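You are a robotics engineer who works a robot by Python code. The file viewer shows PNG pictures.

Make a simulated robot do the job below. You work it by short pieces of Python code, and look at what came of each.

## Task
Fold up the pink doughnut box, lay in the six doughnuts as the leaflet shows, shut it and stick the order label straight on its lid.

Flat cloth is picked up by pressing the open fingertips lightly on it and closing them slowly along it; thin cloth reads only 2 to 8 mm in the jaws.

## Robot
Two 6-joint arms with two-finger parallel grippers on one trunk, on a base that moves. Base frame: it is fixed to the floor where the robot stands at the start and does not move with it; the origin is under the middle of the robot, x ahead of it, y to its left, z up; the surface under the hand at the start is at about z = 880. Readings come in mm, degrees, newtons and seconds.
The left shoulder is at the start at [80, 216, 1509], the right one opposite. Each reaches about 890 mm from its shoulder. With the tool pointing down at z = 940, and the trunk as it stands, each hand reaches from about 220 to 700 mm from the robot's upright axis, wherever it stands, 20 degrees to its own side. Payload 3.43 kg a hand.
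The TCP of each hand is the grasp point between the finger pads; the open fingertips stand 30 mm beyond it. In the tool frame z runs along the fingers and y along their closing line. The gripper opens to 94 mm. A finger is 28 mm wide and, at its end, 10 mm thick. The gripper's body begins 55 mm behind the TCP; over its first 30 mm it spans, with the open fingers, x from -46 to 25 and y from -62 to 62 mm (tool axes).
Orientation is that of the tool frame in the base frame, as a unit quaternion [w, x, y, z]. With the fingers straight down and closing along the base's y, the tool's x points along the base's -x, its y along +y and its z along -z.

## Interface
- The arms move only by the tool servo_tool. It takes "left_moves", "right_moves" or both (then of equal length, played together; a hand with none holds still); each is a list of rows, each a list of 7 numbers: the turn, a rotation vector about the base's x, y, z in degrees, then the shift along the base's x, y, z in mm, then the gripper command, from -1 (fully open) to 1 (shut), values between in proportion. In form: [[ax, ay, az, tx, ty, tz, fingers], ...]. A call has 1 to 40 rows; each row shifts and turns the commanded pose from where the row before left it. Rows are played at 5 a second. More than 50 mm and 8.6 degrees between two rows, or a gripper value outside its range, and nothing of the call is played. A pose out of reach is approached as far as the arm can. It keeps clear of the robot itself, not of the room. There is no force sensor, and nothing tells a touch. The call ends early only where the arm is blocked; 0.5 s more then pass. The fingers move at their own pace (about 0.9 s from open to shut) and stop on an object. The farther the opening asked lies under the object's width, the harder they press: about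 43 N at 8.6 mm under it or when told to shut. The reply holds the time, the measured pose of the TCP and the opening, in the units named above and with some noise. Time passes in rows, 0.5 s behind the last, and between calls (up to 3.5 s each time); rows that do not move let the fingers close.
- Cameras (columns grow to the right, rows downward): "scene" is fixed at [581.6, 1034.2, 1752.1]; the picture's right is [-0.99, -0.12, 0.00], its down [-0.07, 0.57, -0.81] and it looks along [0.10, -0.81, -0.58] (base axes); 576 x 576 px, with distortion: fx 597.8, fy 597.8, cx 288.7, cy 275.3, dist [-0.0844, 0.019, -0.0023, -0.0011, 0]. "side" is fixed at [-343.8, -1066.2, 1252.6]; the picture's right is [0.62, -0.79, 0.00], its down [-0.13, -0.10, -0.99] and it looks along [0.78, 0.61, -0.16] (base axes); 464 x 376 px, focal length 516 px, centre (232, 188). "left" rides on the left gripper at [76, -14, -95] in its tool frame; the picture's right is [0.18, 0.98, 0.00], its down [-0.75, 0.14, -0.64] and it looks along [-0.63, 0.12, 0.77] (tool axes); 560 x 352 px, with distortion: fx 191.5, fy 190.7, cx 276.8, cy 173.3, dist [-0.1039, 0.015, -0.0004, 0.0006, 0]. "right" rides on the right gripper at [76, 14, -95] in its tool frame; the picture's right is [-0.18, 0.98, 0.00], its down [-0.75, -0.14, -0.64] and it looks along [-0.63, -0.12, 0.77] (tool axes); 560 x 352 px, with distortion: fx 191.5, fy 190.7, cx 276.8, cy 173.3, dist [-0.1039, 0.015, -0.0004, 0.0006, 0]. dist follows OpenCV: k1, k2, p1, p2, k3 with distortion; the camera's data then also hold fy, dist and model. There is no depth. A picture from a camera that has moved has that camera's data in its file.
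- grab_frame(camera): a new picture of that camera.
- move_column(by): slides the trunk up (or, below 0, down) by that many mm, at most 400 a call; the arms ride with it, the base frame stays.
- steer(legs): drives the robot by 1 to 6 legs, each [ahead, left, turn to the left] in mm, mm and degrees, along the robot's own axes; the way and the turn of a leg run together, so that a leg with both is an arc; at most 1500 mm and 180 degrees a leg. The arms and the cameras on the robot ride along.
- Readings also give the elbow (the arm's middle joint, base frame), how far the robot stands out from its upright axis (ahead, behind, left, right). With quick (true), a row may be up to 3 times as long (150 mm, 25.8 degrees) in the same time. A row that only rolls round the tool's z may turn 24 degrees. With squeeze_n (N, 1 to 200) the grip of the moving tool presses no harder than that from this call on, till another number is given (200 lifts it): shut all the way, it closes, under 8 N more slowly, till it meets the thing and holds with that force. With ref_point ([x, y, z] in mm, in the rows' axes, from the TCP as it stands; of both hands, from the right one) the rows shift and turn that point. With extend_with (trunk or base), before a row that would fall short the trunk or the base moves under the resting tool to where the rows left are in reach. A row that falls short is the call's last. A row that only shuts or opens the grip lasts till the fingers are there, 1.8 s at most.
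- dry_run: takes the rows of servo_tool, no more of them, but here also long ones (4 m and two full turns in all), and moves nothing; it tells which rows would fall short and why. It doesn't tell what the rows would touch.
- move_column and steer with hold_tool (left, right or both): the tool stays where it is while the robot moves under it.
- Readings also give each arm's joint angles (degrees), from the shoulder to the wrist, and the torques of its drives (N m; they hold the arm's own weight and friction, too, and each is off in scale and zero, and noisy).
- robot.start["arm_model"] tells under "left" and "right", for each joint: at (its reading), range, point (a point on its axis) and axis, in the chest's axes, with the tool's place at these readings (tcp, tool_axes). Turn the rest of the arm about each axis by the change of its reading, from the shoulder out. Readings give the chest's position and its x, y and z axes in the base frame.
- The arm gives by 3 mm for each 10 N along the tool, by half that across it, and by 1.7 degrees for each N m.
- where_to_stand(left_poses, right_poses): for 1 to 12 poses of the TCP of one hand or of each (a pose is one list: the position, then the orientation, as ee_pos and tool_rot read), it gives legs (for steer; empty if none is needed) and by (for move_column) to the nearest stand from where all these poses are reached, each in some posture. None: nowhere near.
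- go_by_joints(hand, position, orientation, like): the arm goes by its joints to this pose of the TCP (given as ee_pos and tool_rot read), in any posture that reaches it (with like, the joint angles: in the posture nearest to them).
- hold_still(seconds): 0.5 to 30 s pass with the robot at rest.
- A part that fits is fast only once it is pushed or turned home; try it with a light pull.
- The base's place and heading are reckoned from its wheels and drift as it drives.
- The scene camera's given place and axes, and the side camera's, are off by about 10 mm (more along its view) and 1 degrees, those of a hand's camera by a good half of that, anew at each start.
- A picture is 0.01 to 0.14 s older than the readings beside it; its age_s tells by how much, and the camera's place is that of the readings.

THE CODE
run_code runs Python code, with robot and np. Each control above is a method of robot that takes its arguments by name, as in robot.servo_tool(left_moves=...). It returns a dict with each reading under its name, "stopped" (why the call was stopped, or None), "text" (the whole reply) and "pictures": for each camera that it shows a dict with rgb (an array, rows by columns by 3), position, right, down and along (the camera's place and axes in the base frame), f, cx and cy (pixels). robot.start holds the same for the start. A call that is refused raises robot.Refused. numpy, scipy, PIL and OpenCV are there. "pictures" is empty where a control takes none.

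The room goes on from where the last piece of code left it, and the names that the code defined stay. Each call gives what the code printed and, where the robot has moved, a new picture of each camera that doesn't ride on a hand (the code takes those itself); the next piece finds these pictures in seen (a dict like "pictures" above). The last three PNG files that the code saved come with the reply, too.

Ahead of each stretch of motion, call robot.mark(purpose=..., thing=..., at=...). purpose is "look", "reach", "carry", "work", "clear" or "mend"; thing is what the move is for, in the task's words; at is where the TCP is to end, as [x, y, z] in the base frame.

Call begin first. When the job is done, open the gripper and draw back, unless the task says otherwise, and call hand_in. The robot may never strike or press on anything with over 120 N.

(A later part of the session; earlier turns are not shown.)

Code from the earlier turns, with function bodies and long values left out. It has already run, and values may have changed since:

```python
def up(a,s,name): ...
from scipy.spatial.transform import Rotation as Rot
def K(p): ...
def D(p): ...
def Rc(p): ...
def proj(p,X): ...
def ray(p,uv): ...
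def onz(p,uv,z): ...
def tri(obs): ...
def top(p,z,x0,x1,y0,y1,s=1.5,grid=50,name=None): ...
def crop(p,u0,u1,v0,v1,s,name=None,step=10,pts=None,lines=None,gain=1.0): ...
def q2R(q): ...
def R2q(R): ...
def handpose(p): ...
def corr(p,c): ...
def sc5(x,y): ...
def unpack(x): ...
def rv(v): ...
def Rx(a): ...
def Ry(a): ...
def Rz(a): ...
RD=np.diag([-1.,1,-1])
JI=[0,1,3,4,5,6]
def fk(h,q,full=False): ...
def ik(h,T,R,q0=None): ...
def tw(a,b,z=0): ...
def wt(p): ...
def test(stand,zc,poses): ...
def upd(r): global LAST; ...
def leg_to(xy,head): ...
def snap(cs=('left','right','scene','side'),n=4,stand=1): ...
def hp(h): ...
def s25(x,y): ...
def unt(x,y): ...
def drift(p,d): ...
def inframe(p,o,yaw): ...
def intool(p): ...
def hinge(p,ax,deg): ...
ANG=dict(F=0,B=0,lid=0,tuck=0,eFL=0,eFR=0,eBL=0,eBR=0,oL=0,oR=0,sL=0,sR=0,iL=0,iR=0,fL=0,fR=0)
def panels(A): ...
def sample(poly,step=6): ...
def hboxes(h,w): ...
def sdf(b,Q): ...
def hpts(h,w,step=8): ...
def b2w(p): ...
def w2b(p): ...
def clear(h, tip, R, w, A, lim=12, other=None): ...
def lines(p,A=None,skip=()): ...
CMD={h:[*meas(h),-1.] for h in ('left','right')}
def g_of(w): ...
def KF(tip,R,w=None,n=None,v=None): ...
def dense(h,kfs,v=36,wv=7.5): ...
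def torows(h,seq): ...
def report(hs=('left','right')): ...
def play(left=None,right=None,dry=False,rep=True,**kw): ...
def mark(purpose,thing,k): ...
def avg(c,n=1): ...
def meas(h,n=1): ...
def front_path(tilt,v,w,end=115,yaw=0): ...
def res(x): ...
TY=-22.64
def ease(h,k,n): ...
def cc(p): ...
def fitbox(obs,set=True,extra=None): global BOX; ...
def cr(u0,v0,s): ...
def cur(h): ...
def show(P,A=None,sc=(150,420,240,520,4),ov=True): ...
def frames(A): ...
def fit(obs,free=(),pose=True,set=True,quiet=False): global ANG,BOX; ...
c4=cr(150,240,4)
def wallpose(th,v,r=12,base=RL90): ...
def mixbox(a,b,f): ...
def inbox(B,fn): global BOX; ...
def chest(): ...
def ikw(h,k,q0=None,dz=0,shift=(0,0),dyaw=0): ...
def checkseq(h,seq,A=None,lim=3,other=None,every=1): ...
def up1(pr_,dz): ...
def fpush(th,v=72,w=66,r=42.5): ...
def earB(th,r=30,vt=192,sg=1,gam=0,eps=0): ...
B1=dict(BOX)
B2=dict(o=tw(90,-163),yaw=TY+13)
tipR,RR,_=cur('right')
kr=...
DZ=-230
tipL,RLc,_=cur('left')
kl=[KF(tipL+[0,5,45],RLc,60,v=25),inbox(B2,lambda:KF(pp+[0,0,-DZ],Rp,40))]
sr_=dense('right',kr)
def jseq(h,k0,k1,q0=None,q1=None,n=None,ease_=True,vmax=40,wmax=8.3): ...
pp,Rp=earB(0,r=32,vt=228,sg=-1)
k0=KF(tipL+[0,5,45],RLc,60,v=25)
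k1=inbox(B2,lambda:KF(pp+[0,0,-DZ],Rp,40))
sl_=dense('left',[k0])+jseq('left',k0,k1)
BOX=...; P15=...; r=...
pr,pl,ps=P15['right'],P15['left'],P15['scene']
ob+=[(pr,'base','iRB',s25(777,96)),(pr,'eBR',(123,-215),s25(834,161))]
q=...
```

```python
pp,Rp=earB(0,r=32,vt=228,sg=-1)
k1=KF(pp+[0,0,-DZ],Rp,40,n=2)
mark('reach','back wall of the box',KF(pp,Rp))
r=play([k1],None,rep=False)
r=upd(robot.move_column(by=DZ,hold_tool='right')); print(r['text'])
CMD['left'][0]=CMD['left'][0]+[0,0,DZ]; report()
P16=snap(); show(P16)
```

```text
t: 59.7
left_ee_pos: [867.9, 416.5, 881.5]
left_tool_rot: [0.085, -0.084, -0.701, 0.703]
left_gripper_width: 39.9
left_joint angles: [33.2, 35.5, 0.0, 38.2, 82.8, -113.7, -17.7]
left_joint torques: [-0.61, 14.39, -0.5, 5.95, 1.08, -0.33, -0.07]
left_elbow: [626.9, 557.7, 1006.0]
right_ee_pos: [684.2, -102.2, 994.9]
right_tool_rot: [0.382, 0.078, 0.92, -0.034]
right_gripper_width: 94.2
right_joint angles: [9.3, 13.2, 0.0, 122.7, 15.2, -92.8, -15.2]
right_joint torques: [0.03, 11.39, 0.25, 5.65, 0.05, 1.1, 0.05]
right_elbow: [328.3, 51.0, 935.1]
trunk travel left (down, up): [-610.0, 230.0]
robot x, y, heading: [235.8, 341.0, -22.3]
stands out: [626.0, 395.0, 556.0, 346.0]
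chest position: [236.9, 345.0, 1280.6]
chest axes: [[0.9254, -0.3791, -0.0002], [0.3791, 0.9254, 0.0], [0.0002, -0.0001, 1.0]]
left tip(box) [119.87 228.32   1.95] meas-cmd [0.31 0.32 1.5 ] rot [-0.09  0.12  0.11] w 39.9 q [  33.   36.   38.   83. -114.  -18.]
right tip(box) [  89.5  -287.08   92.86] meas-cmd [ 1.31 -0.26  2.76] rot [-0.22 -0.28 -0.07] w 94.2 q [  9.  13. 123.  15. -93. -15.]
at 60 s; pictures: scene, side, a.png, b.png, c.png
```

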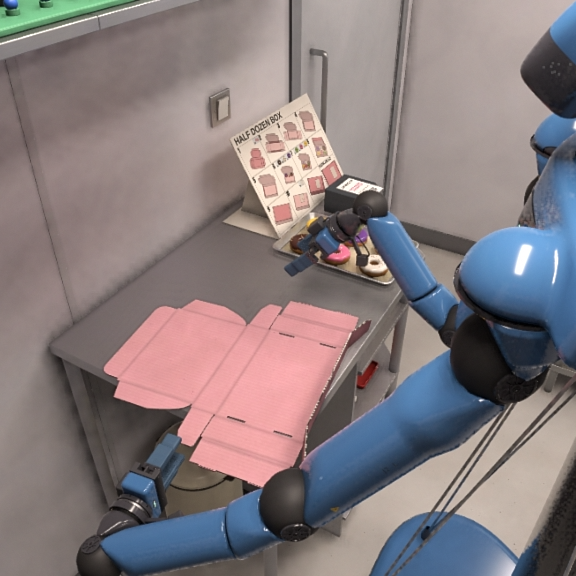

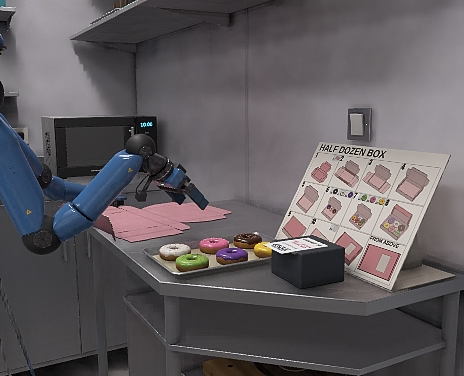

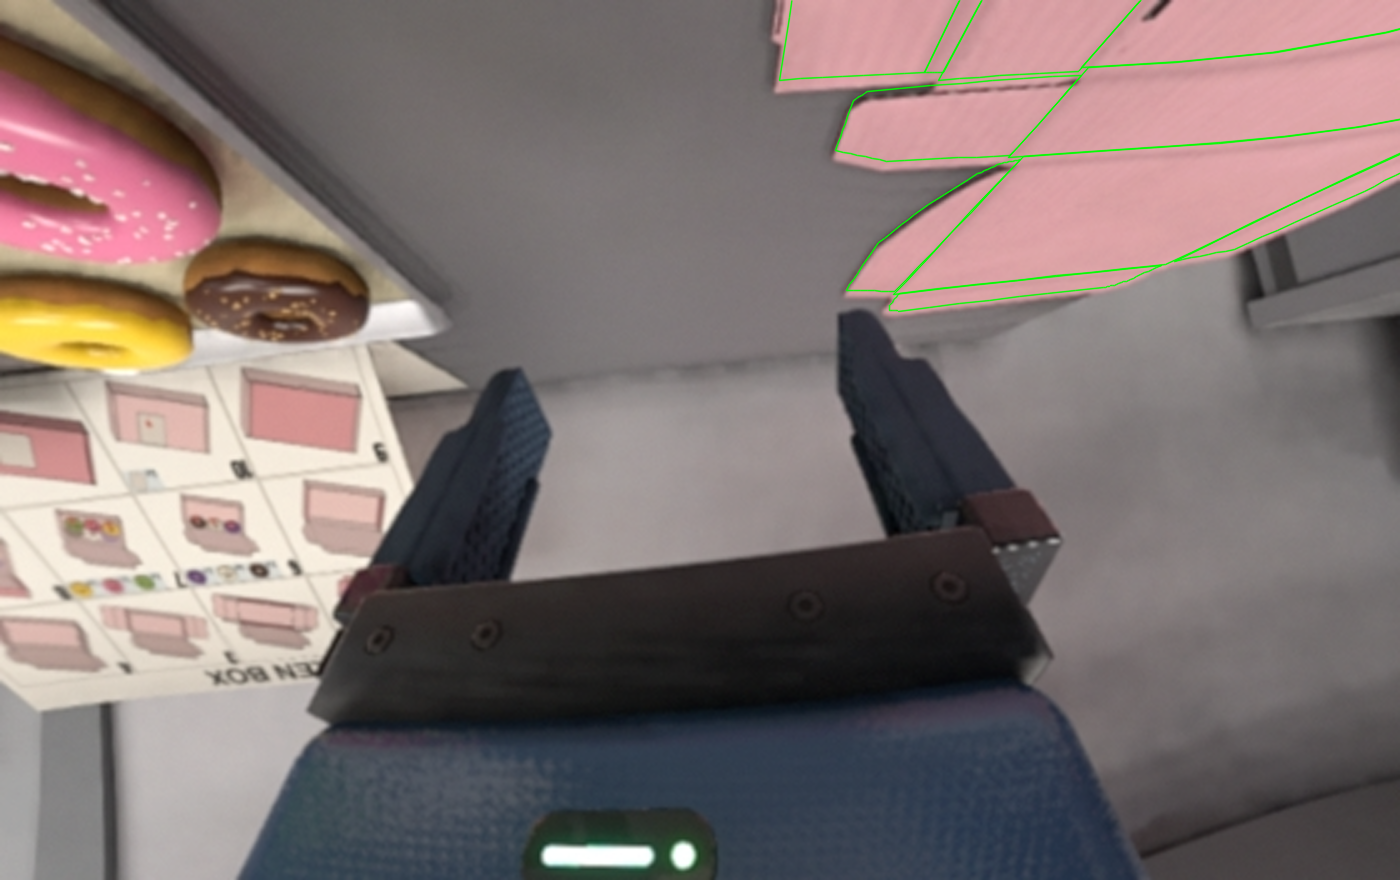

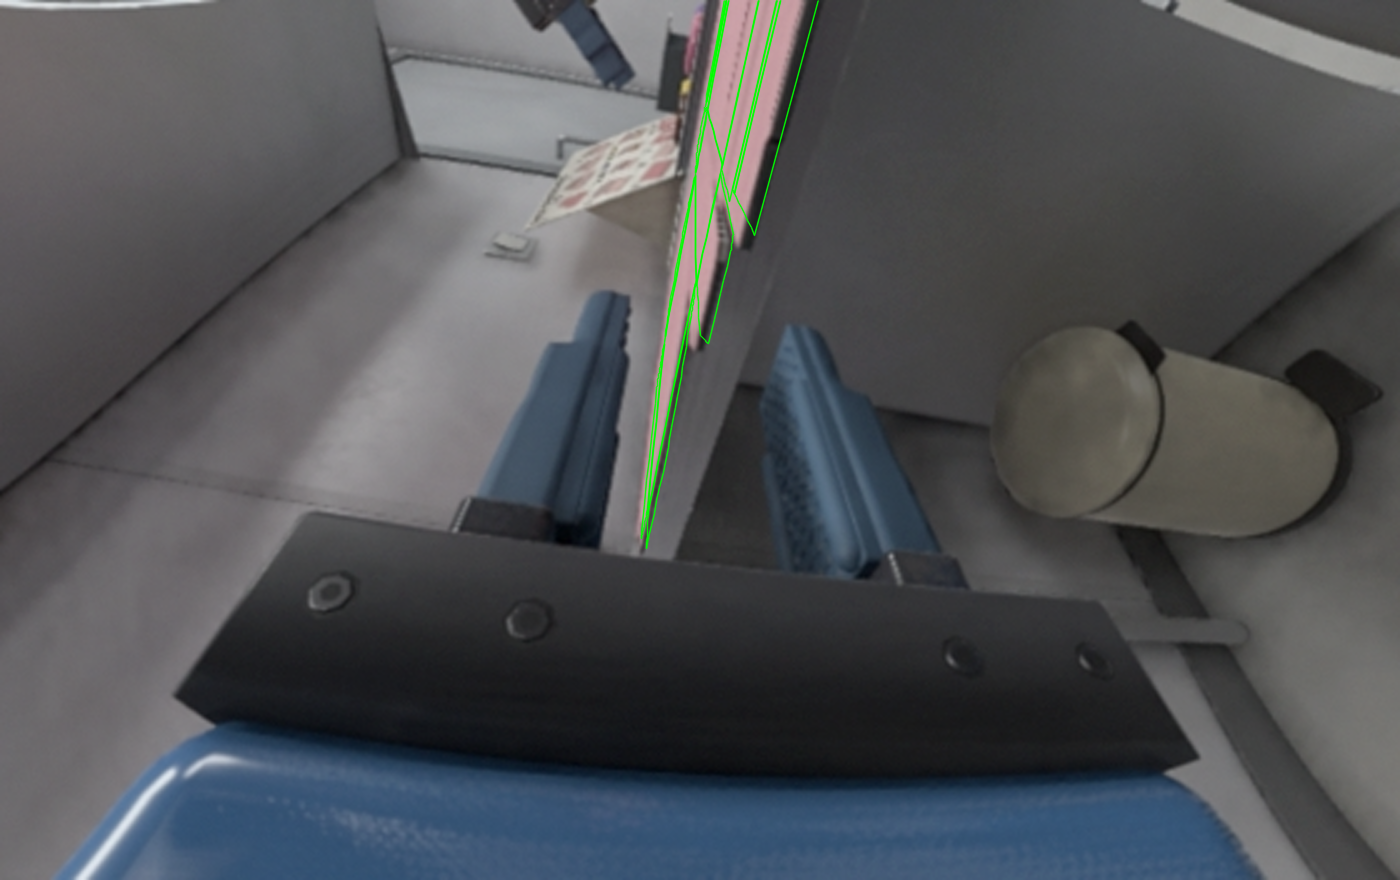

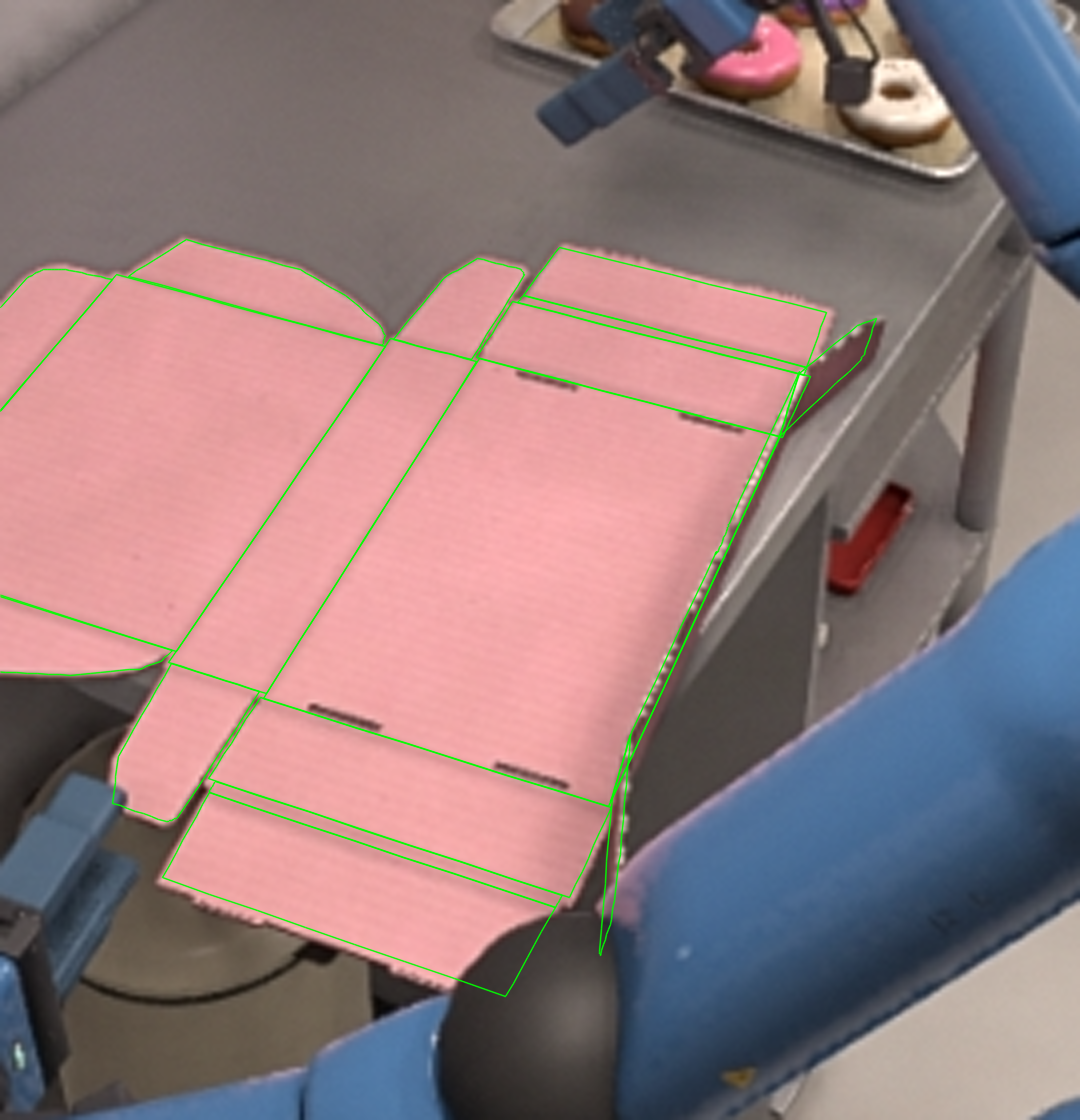

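```python
CMD['right'][0]=CMD['right'][0]+Rz(BOX['yaw'])@np.array([.8,0,2.])
B1=dict(BOX); B2=dict(o=tw(92,-164),yaw=TY+12)
def eB(th,B,w=0,vt=175,dz=1.,n=None):
    p,R=earB(th,r=32,vt=vt,sg=-1); return inbox(B,lambda:KF(p+[0,0,dz],R,w,n=n))
kl=[dict(eB(0,B1,30,200),v=30),dict(eB(0,B1,22,175),v=15),eB(0,B1,0,n=1),eB(0,B1,0,n=3)]
kl+=[eB(th,mixbox(B1,B2,min(1,th/40))) for th in (4,11,19,27,35,43,51,59,67,75,83,90)]
r=play(kl+[eB(th,B2) for th in np.arange(98,156,8)],None,dry=True)
if 'every row' in r['text']:
    mark('work','back wall of the box',kl[-1])
    BOX=dict(B2); r=play(kl,None); print(r['left_joint torques'])
    ANG['B']=88; P17=snap(); show(P17,sc=(120,420,170,520,3))
```

```text
44 rows; every row is in reach
t 66.6 chest z 1280.7
left tip(box) [ 86.54 175.84  33.95] meas-cmd [-0.96  0.84  0.39] rot [-0.3   0.38 -0.  ] w 6.2 q [  31.   18.   73.   91. -109.  -89.]
right tip(box) [  74.3  -291.11   90.88] meas-cmd [ 0.07  1.37 -1.16] rot [-0.21 -0.12 -0.02] w 94.2 q [  9.  13. 123.  15. -93. -15.]
[-1.11, 11.33, -1.08, 7.3, 0.78, 0.14, -0.27]
at 67 s; pictures: scene, side, a.png, b.png, c.png
```

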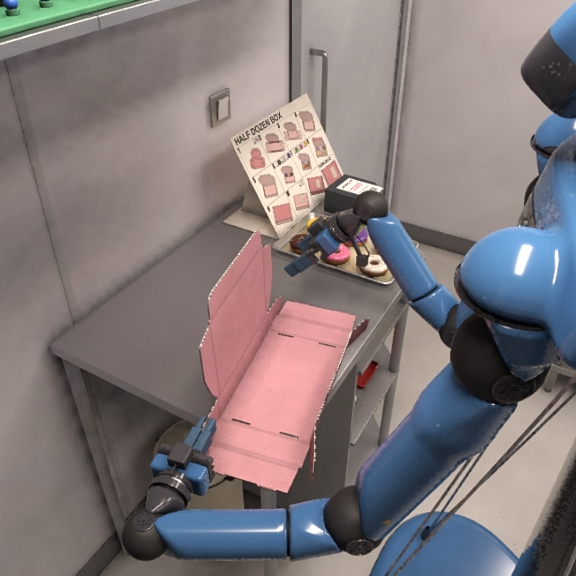

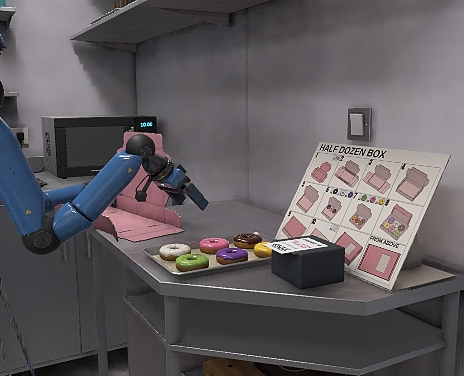

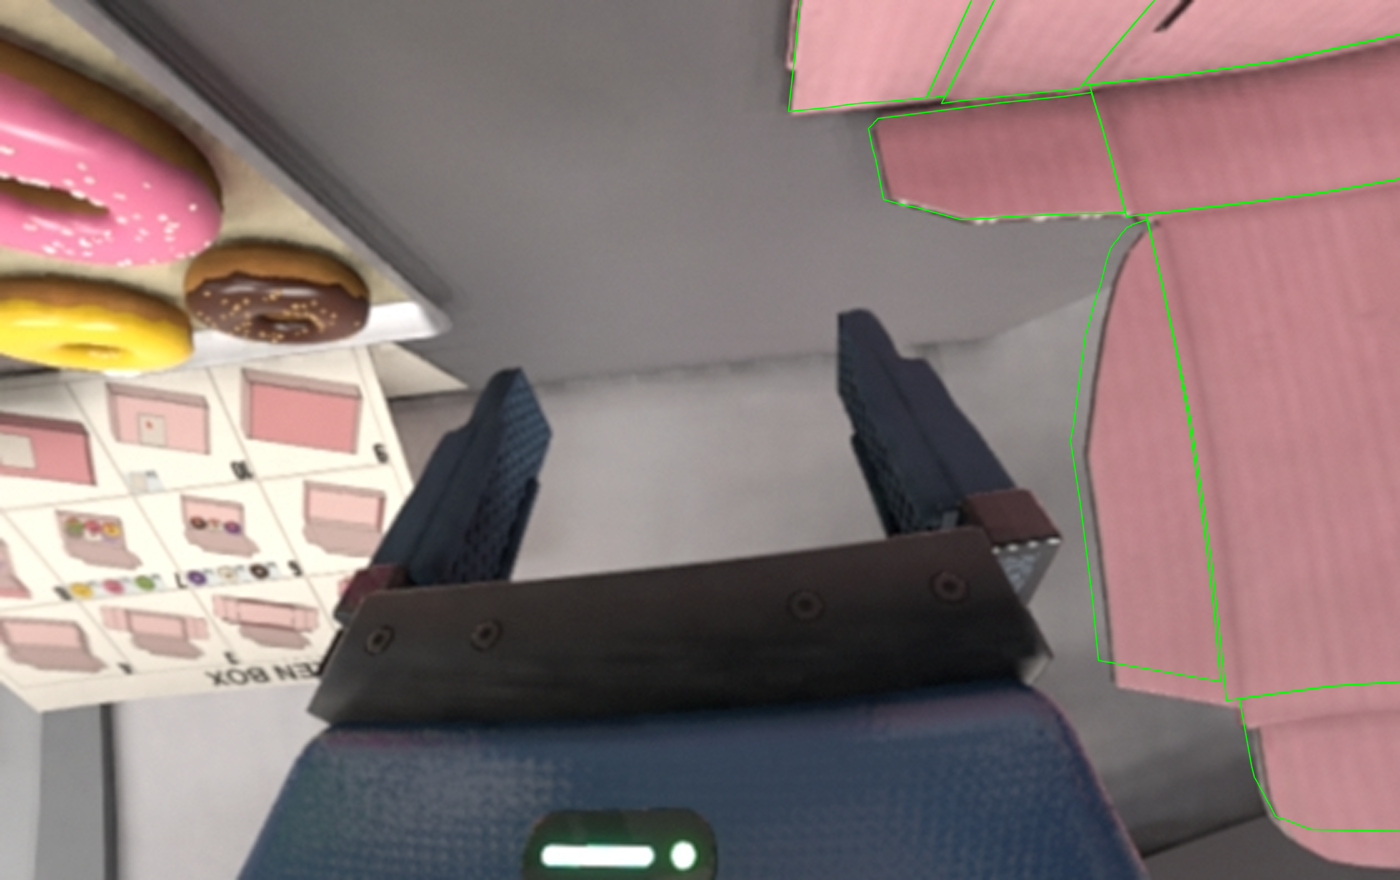

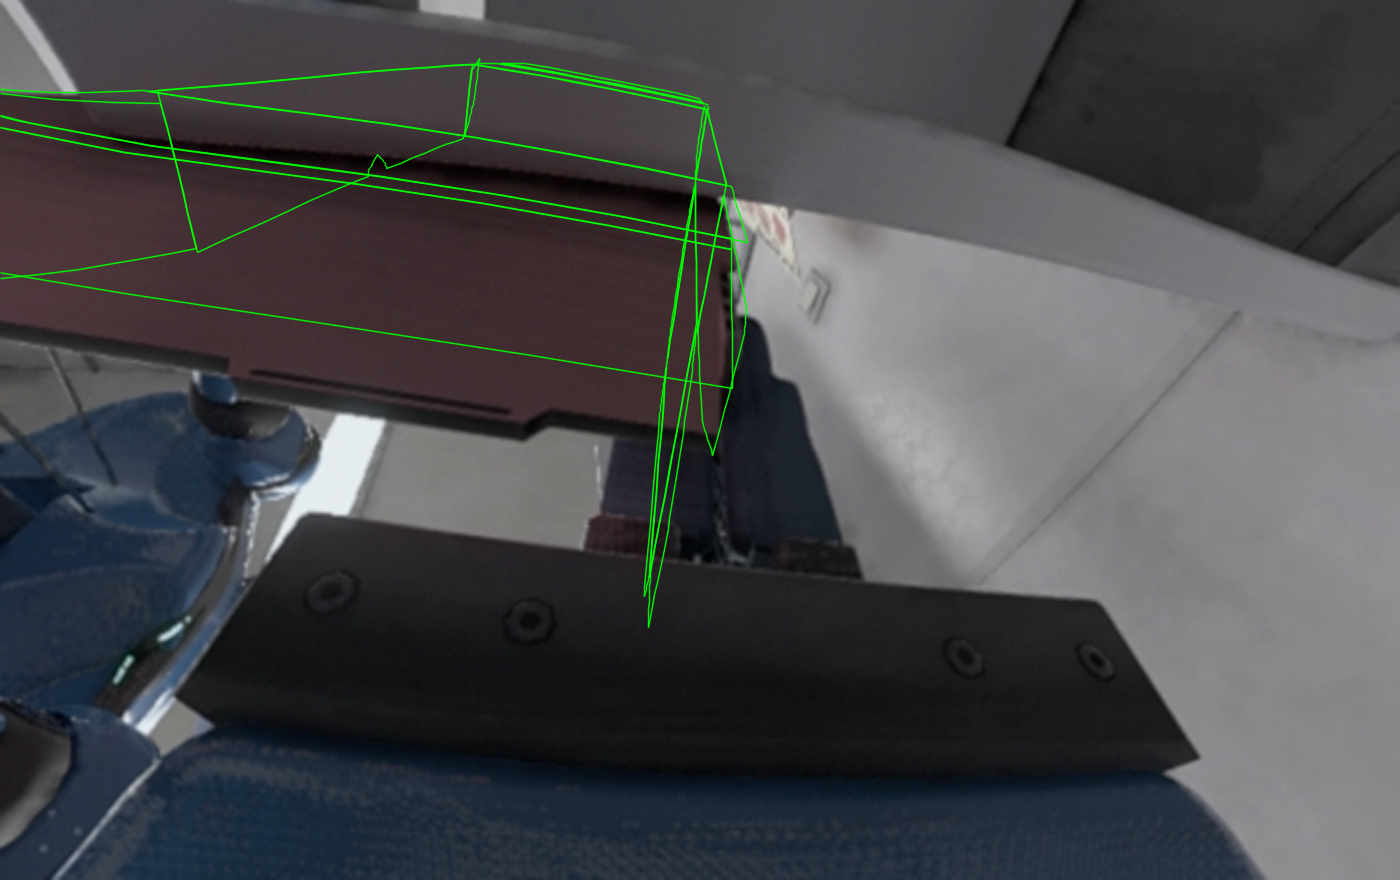

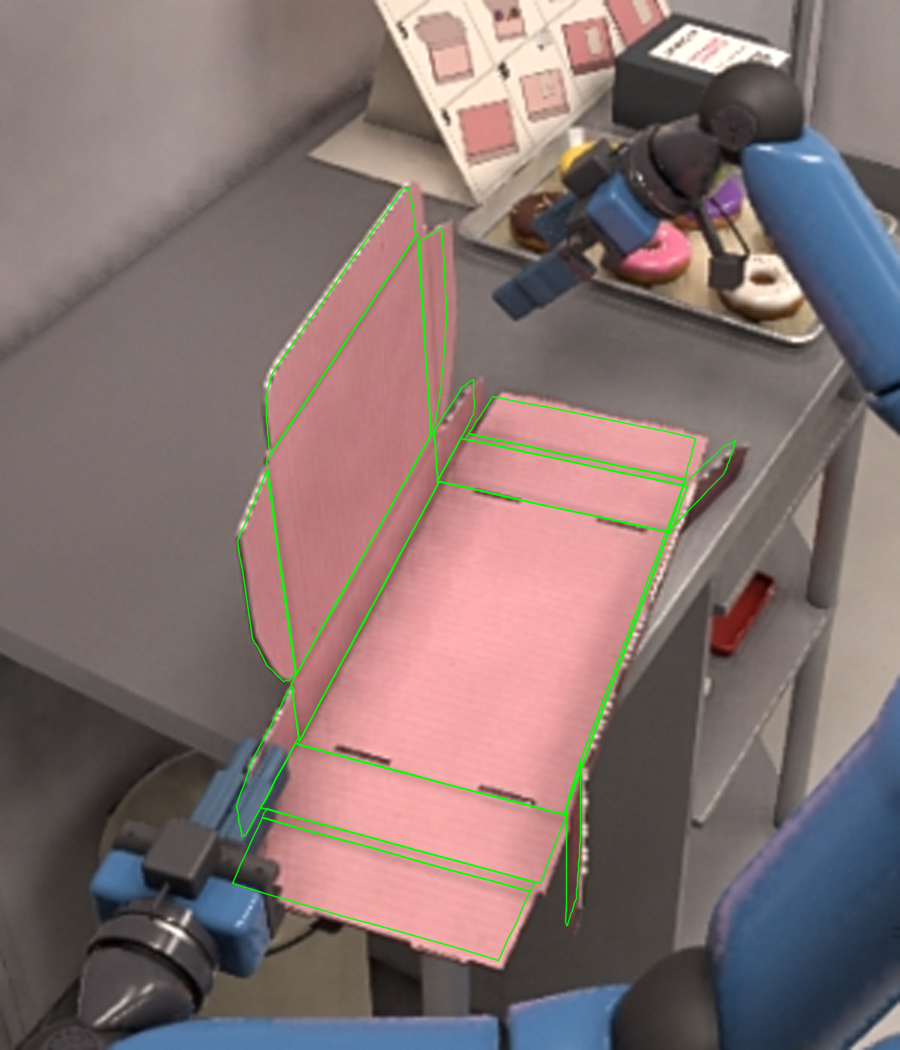

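```python
kl=[eB(th,B2) for th in (96,104,112,120,128,135,141,146,150)]+[eB(150,B2,n=2)]
r=play(kl,None); print(r['left_joint torques'])
ANG['B']=147; P18=snap(); show(P18,sc=(120,420,170,520,3))
```

```text
t 69.7 chest z 1280.7
left tip(box) [ 62.51 176.99  21.69] meas-cmd [2.7  1.98 4.07] rot [-0.43  1.92  0.03] w 9.3 q [  32.   14.   76.   90. -110. -148.]
right tip(box) [  74.03 -291.24   90.68] meas-cmd [-0.2   1.22 -1.36] rot [-0.19 -0.12 -0.02] w 94.2 q [  9.  13. 123.  15. -93. -15.]
[-1.63, 5.3, -1.04, 3.32, -1.87, -1.18, -1.39]
at 70 s; pictures: scene, side, a.png, b.png, c.png
```

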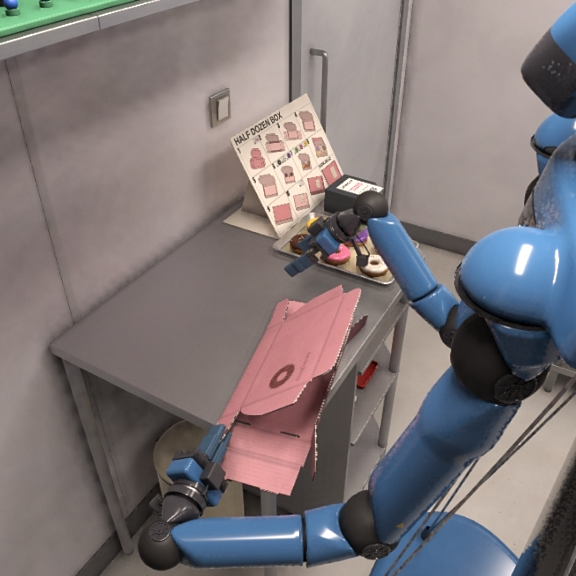

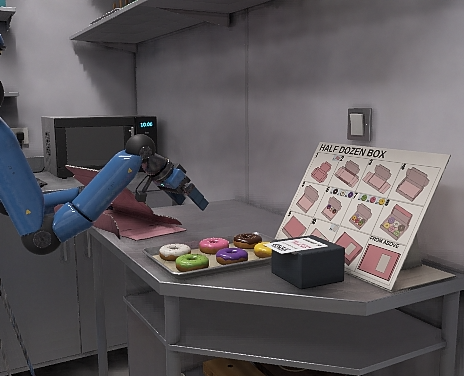

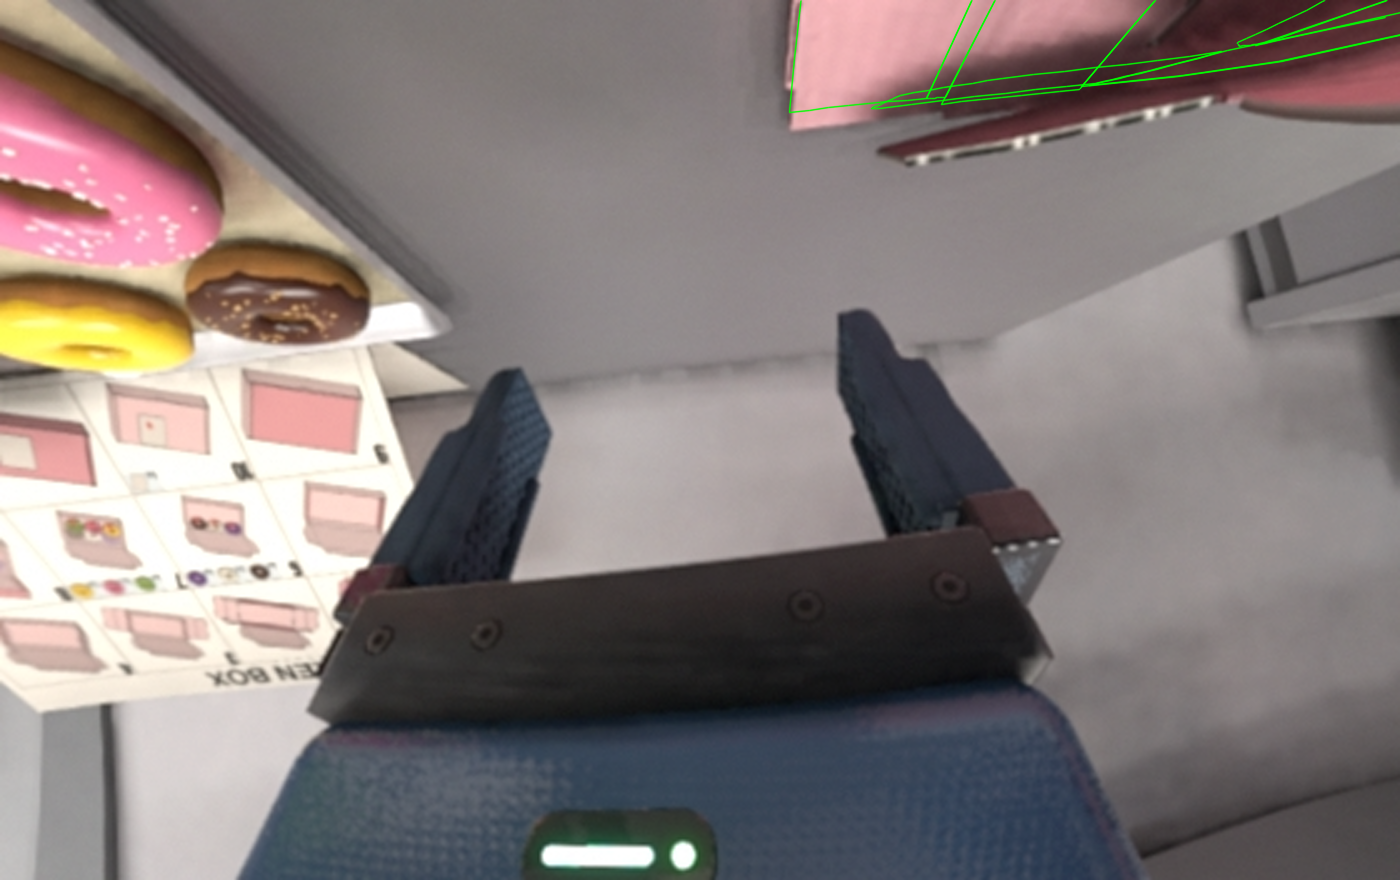

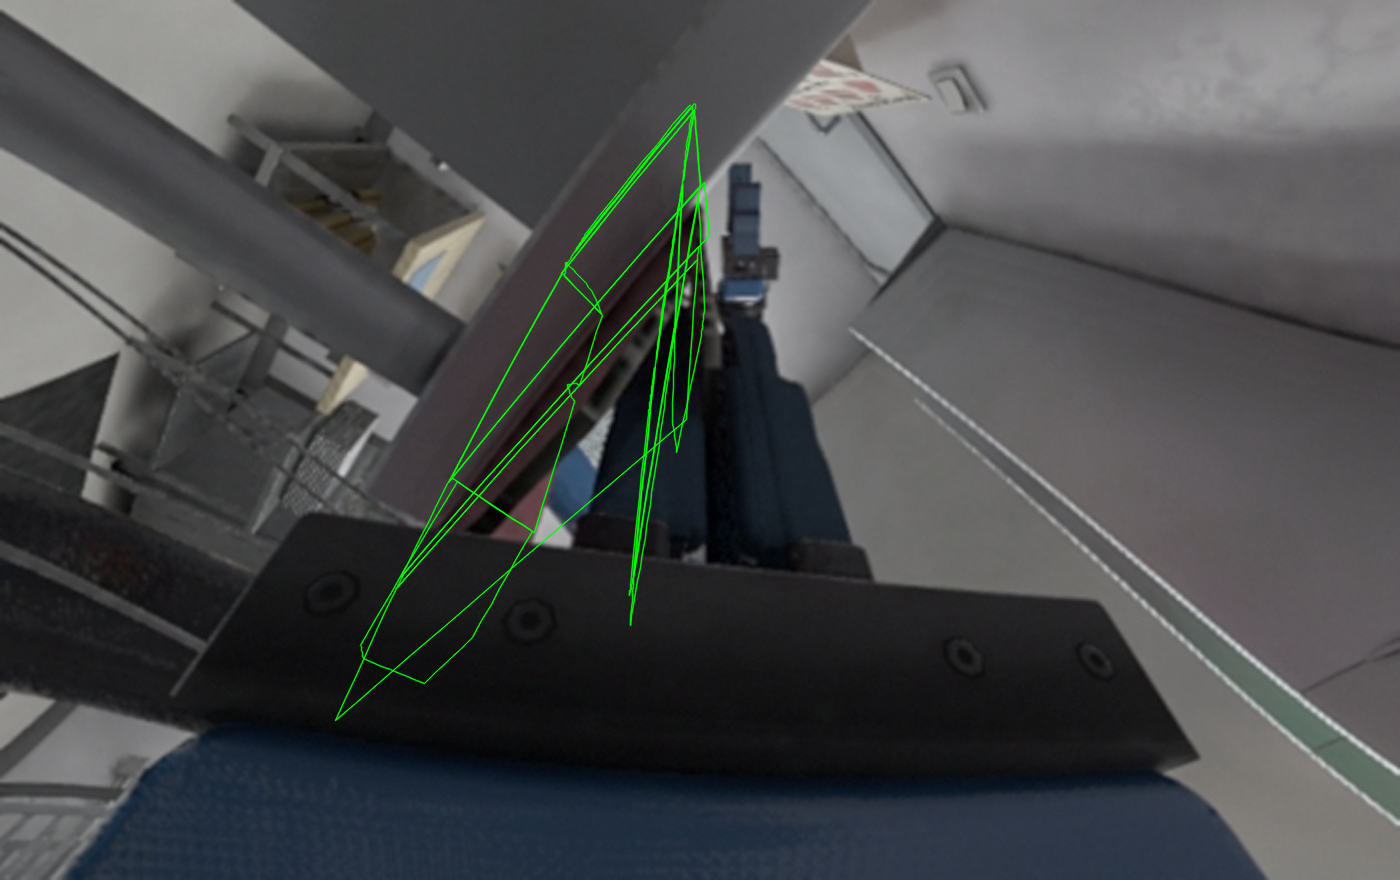

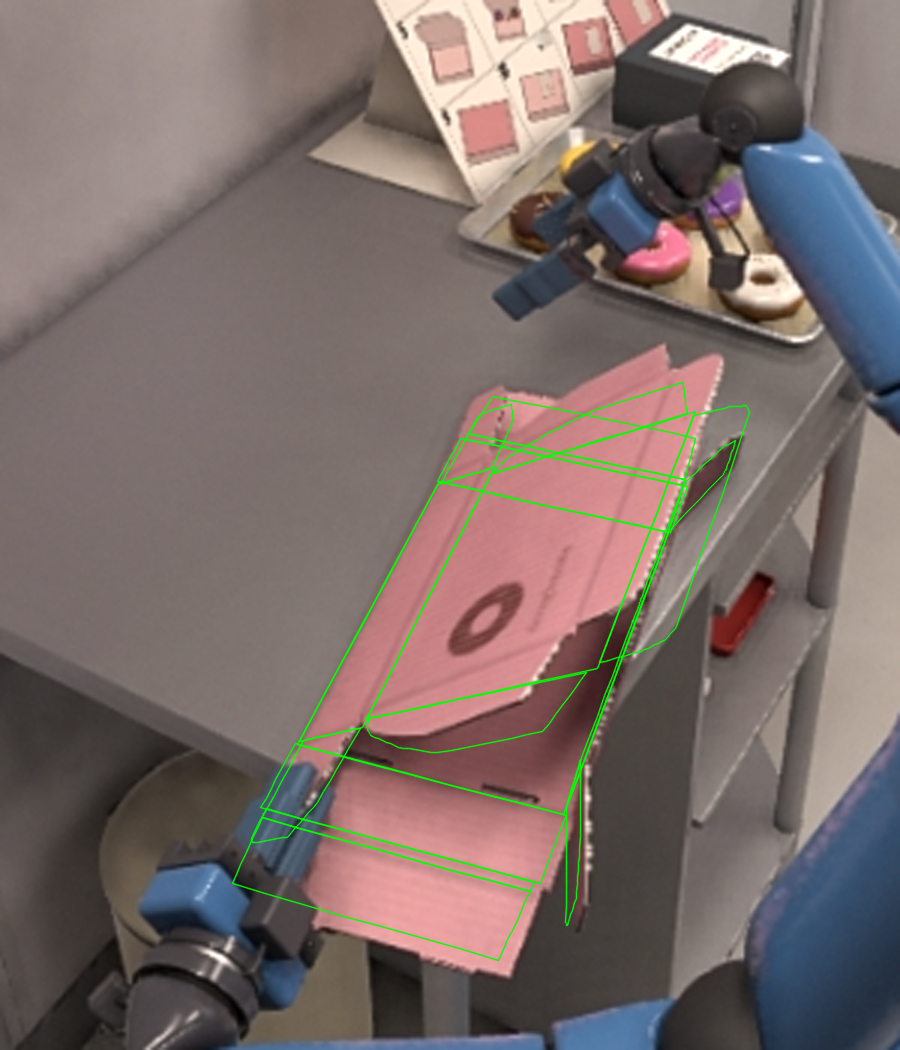

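```python
c3=cr(120,170,3); pr,pl,ps=P18['right'],P18['left'],P18['scene']
ob=[(ps,'base','sLFb',c3(482,789)),(ps,'base','sLFf',c3(538,799)),(ps,'base','sLBf',c3(392,763)),(ps,'base','iLF',c3(511,976)),(pr,'base','iRB',s25(791,130))]
ob+=[(ps,'lid',(290,167),c3(523,695)),(ps,'lid',(290,-167),c3(666,346)),(ps,'B',(140,130),c3(357,727)),(ps,'lid',(305,124),c3(570,635))]
ANG['B']=135; fit(ob,['B'],set=False)
kl=[eB(th,B2) for th in (144,136,128,120,112,104,96,88,81,76)]+[eB(76,B2,n=1),eB(76,B2,34,n=2),dict(eB(76,B2,34,vt=228),v=22)]
r=play(kl,None,dry=True)
```

```text
box table frame [  92.37 -164.17] 13.85 {'B': 139.4} sd [1.2 1.1 0.4 0.5]
  res [-0.4 -1.7 -0.5 -0.7  0.1  0.1  0.5 -5.8  1.  -1.3  0.7  0.7 -3.9  1.   1.1 -1.5 -1.6 -0.2]
23 rows; every row is in reach
at 70 s; pictures: scene, side
```

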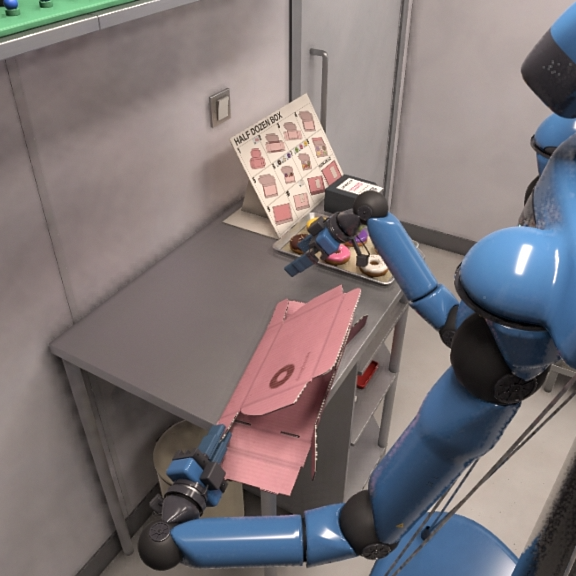

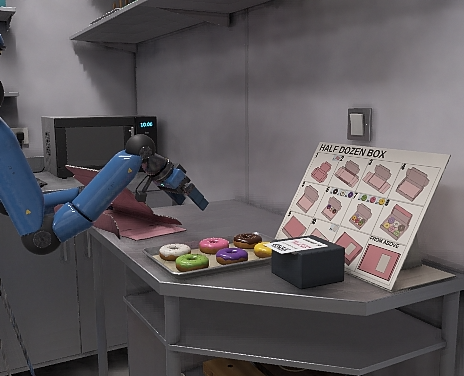

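```python
mark('clear','back wall of the box',kl[-1])
r=play(kl,None,rep=False)
r=upd(robot.move_column(by=228,hold_tool='right')); CMD['left'][0]=CMD['left'][0]+[0,0,228]; print(r['chest position'],r['trunk travel left (down, up)']); report()
ANG['B']=76; P19=snap(); show(P19,sc=(120,420,170,520,3))
```

```text
[235.4, 344.4, 1505.1] [-838.0, 2.0]
left tip(box) [ 96.05 227.84 259.67] meas-cmd [ 0.92 -0.16 -0.69] rot [ 0.16  0.05 -0.2 ] w 34.5 q [  36.   23.   66.   89. -115.  -78.]
right tip(box) [  73.53 -292.56   91.04] meas-cmd [-0.68 -0.09 -0.98] rot [-0.23 -0.06 -0.02] w 94.2 q [  9.   2.  94.  19. -54. -27.]
at 80 s; pictures: scene, side, a.png, b.png, c.png
```

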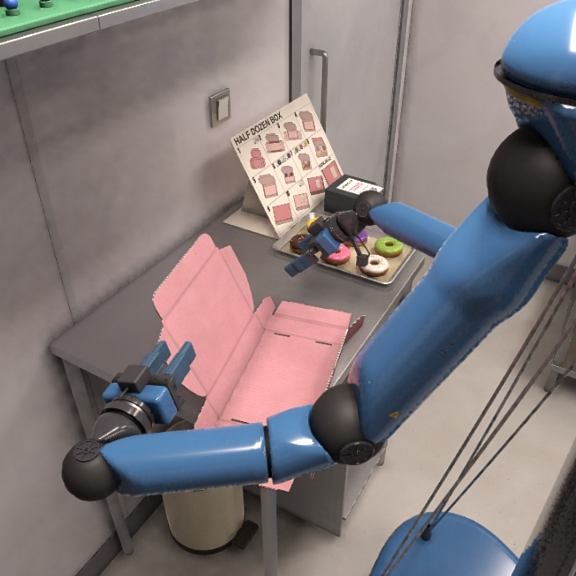

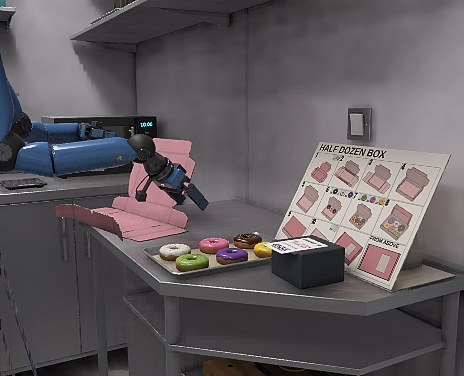

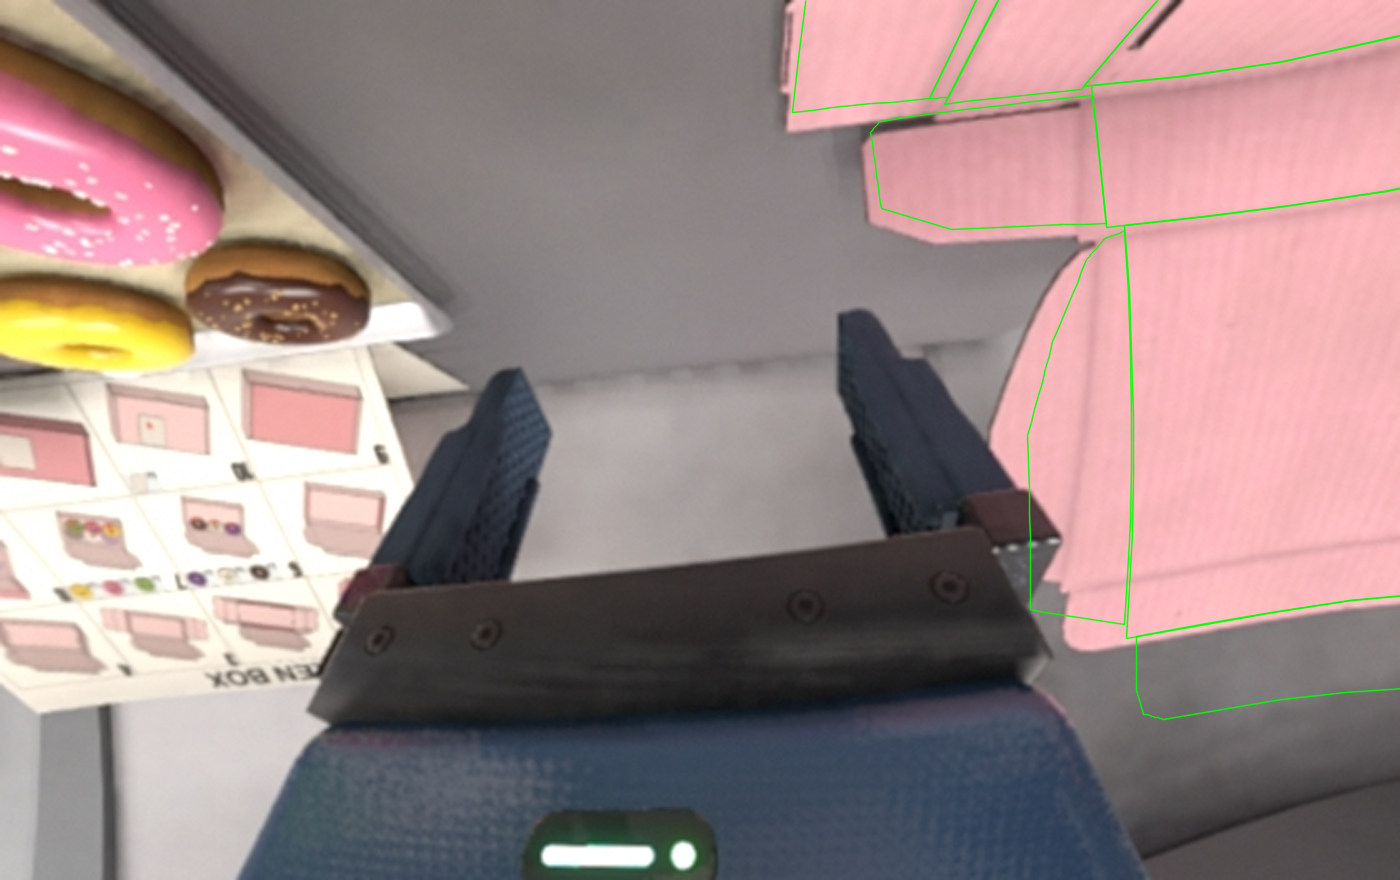

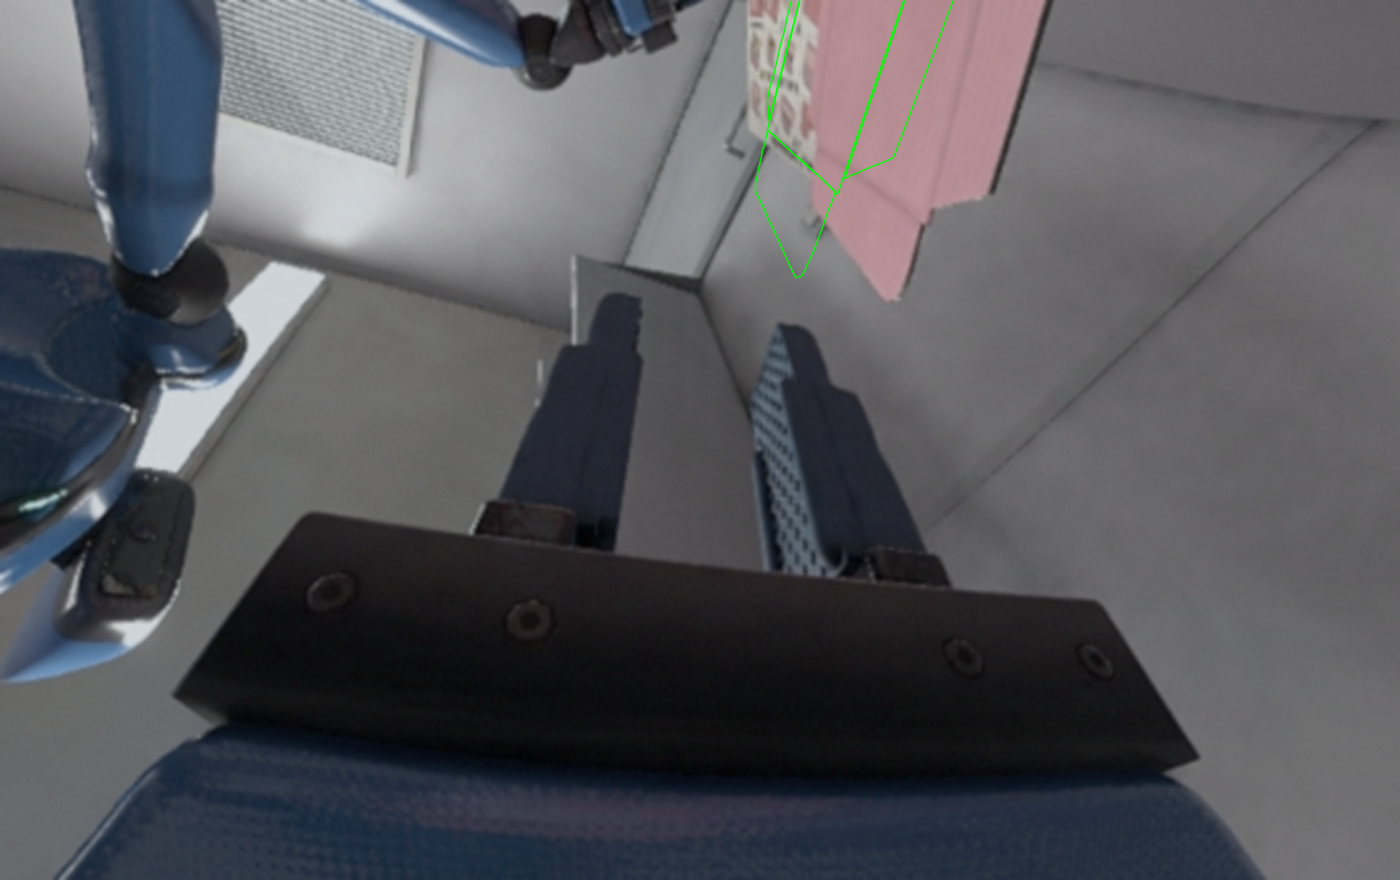

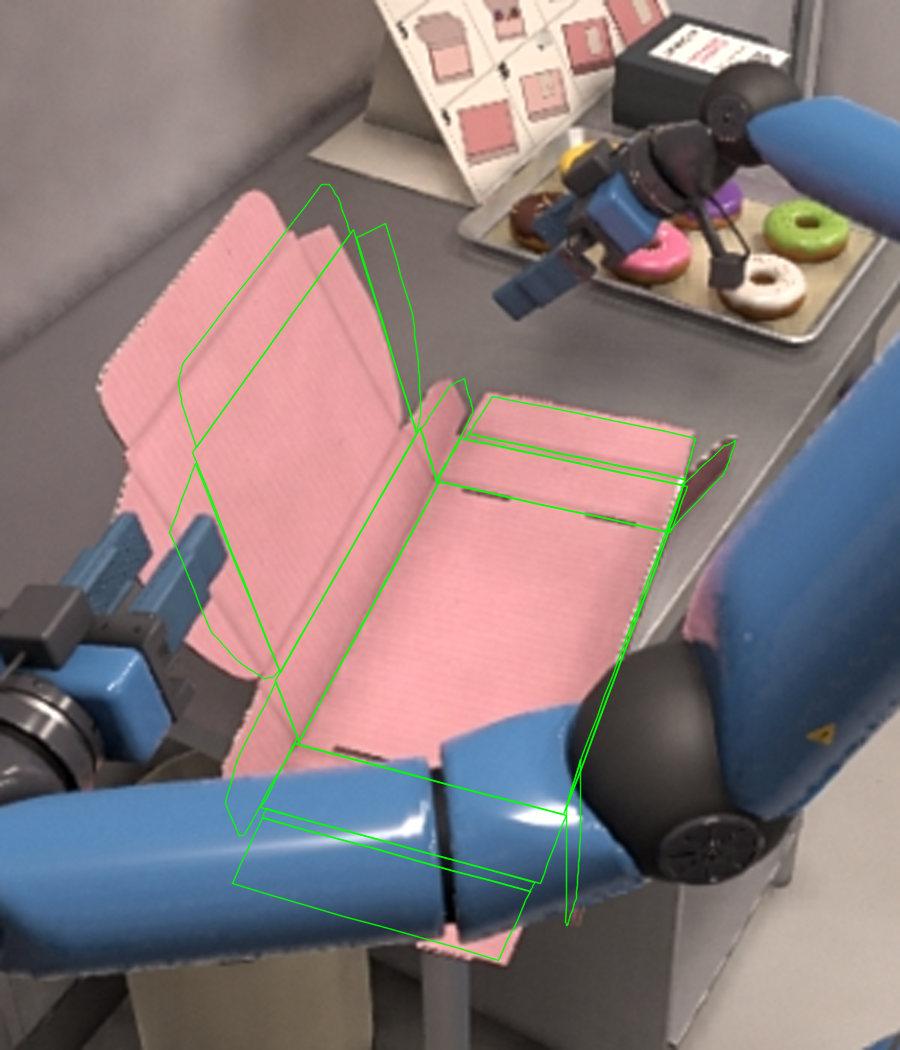

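```python
pr,pl,ps=P19['right'],P19['left'],P19['scene']
ob=[(ps,'base',n,c3(*uv)) for n,uv in {'sRBb':(463,491),'sRBf':(510,499),'sRFb':(586,516),'sRFf':(636,524),'sLBb':(334,749),'iLF':(507,965),'iRF':(695,432)}.items()]
ob+=[(pr,'base','iRB',s25(788,131)),(pr,'base','sRBb',s25(1135,48))]
ob+=[(ps,'lid',(290,-167),c3(331,227)),(pl,'lid',(290,167),s25(994,194)),(ps,'lid',(312,122.5),c3(125,455)),(pl,'lid',(312,122.5),s25(926,224)),(ps,'B',(140,122.5),c3(263,679)),(ps,'B',(140,-122.5),c3(403,428)),(pr,'B',(140,-130),s25(1078,241)),(pr,'eBR',(123,-215),s25(869,220)),(pr,'eBR',(134,-190),s25(935,243))]
ANG['B']=68; fit(ob,['B','lid','eBR']); report(); show(P19,sc=(120,420,170,520,3))
```

```text
box table frame [  95.14 -165.28] 12.99 {'B': 64.8, 'lid': 1.1, 'eBR': -0.6} sd [1.  0.7 0.3 1.9 2.5 2.4]
  res [-1.1 -0.3 -1.3  0.2 -1.3 -0.2 -2.1  0.4 -0.2 -1.  -1.5 -3.2 -2.5  0.4  0.5 -2.1 -2.2 -1.4  0.2  0.6  0.1 -7.2  2.5  0.6  0.7 -6.2  0.6 -2.4 -1.8  1.7  0.3
 -1.7  0.4  0.3 -0.3 -1.1]
left tip(box) [ 97.21 228.09 259.67] meas-cmd [ 0.92 -0.18 -0.69] rot [ 0.16  0.04 -0.2 ] w 34.5 q [  36.   23.   66.   89. -115.  -78.]
right tip(box) [  65.68 -291.84   91.04] meas-cmd [-0.68 -0.08 -0.98] rot [-0.23 -0.05 -0.02] w 94.2 q [  9.   2.  94.  19. -54. -27.]
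at 80 s; pictures: a.png, b.png, c.png
```

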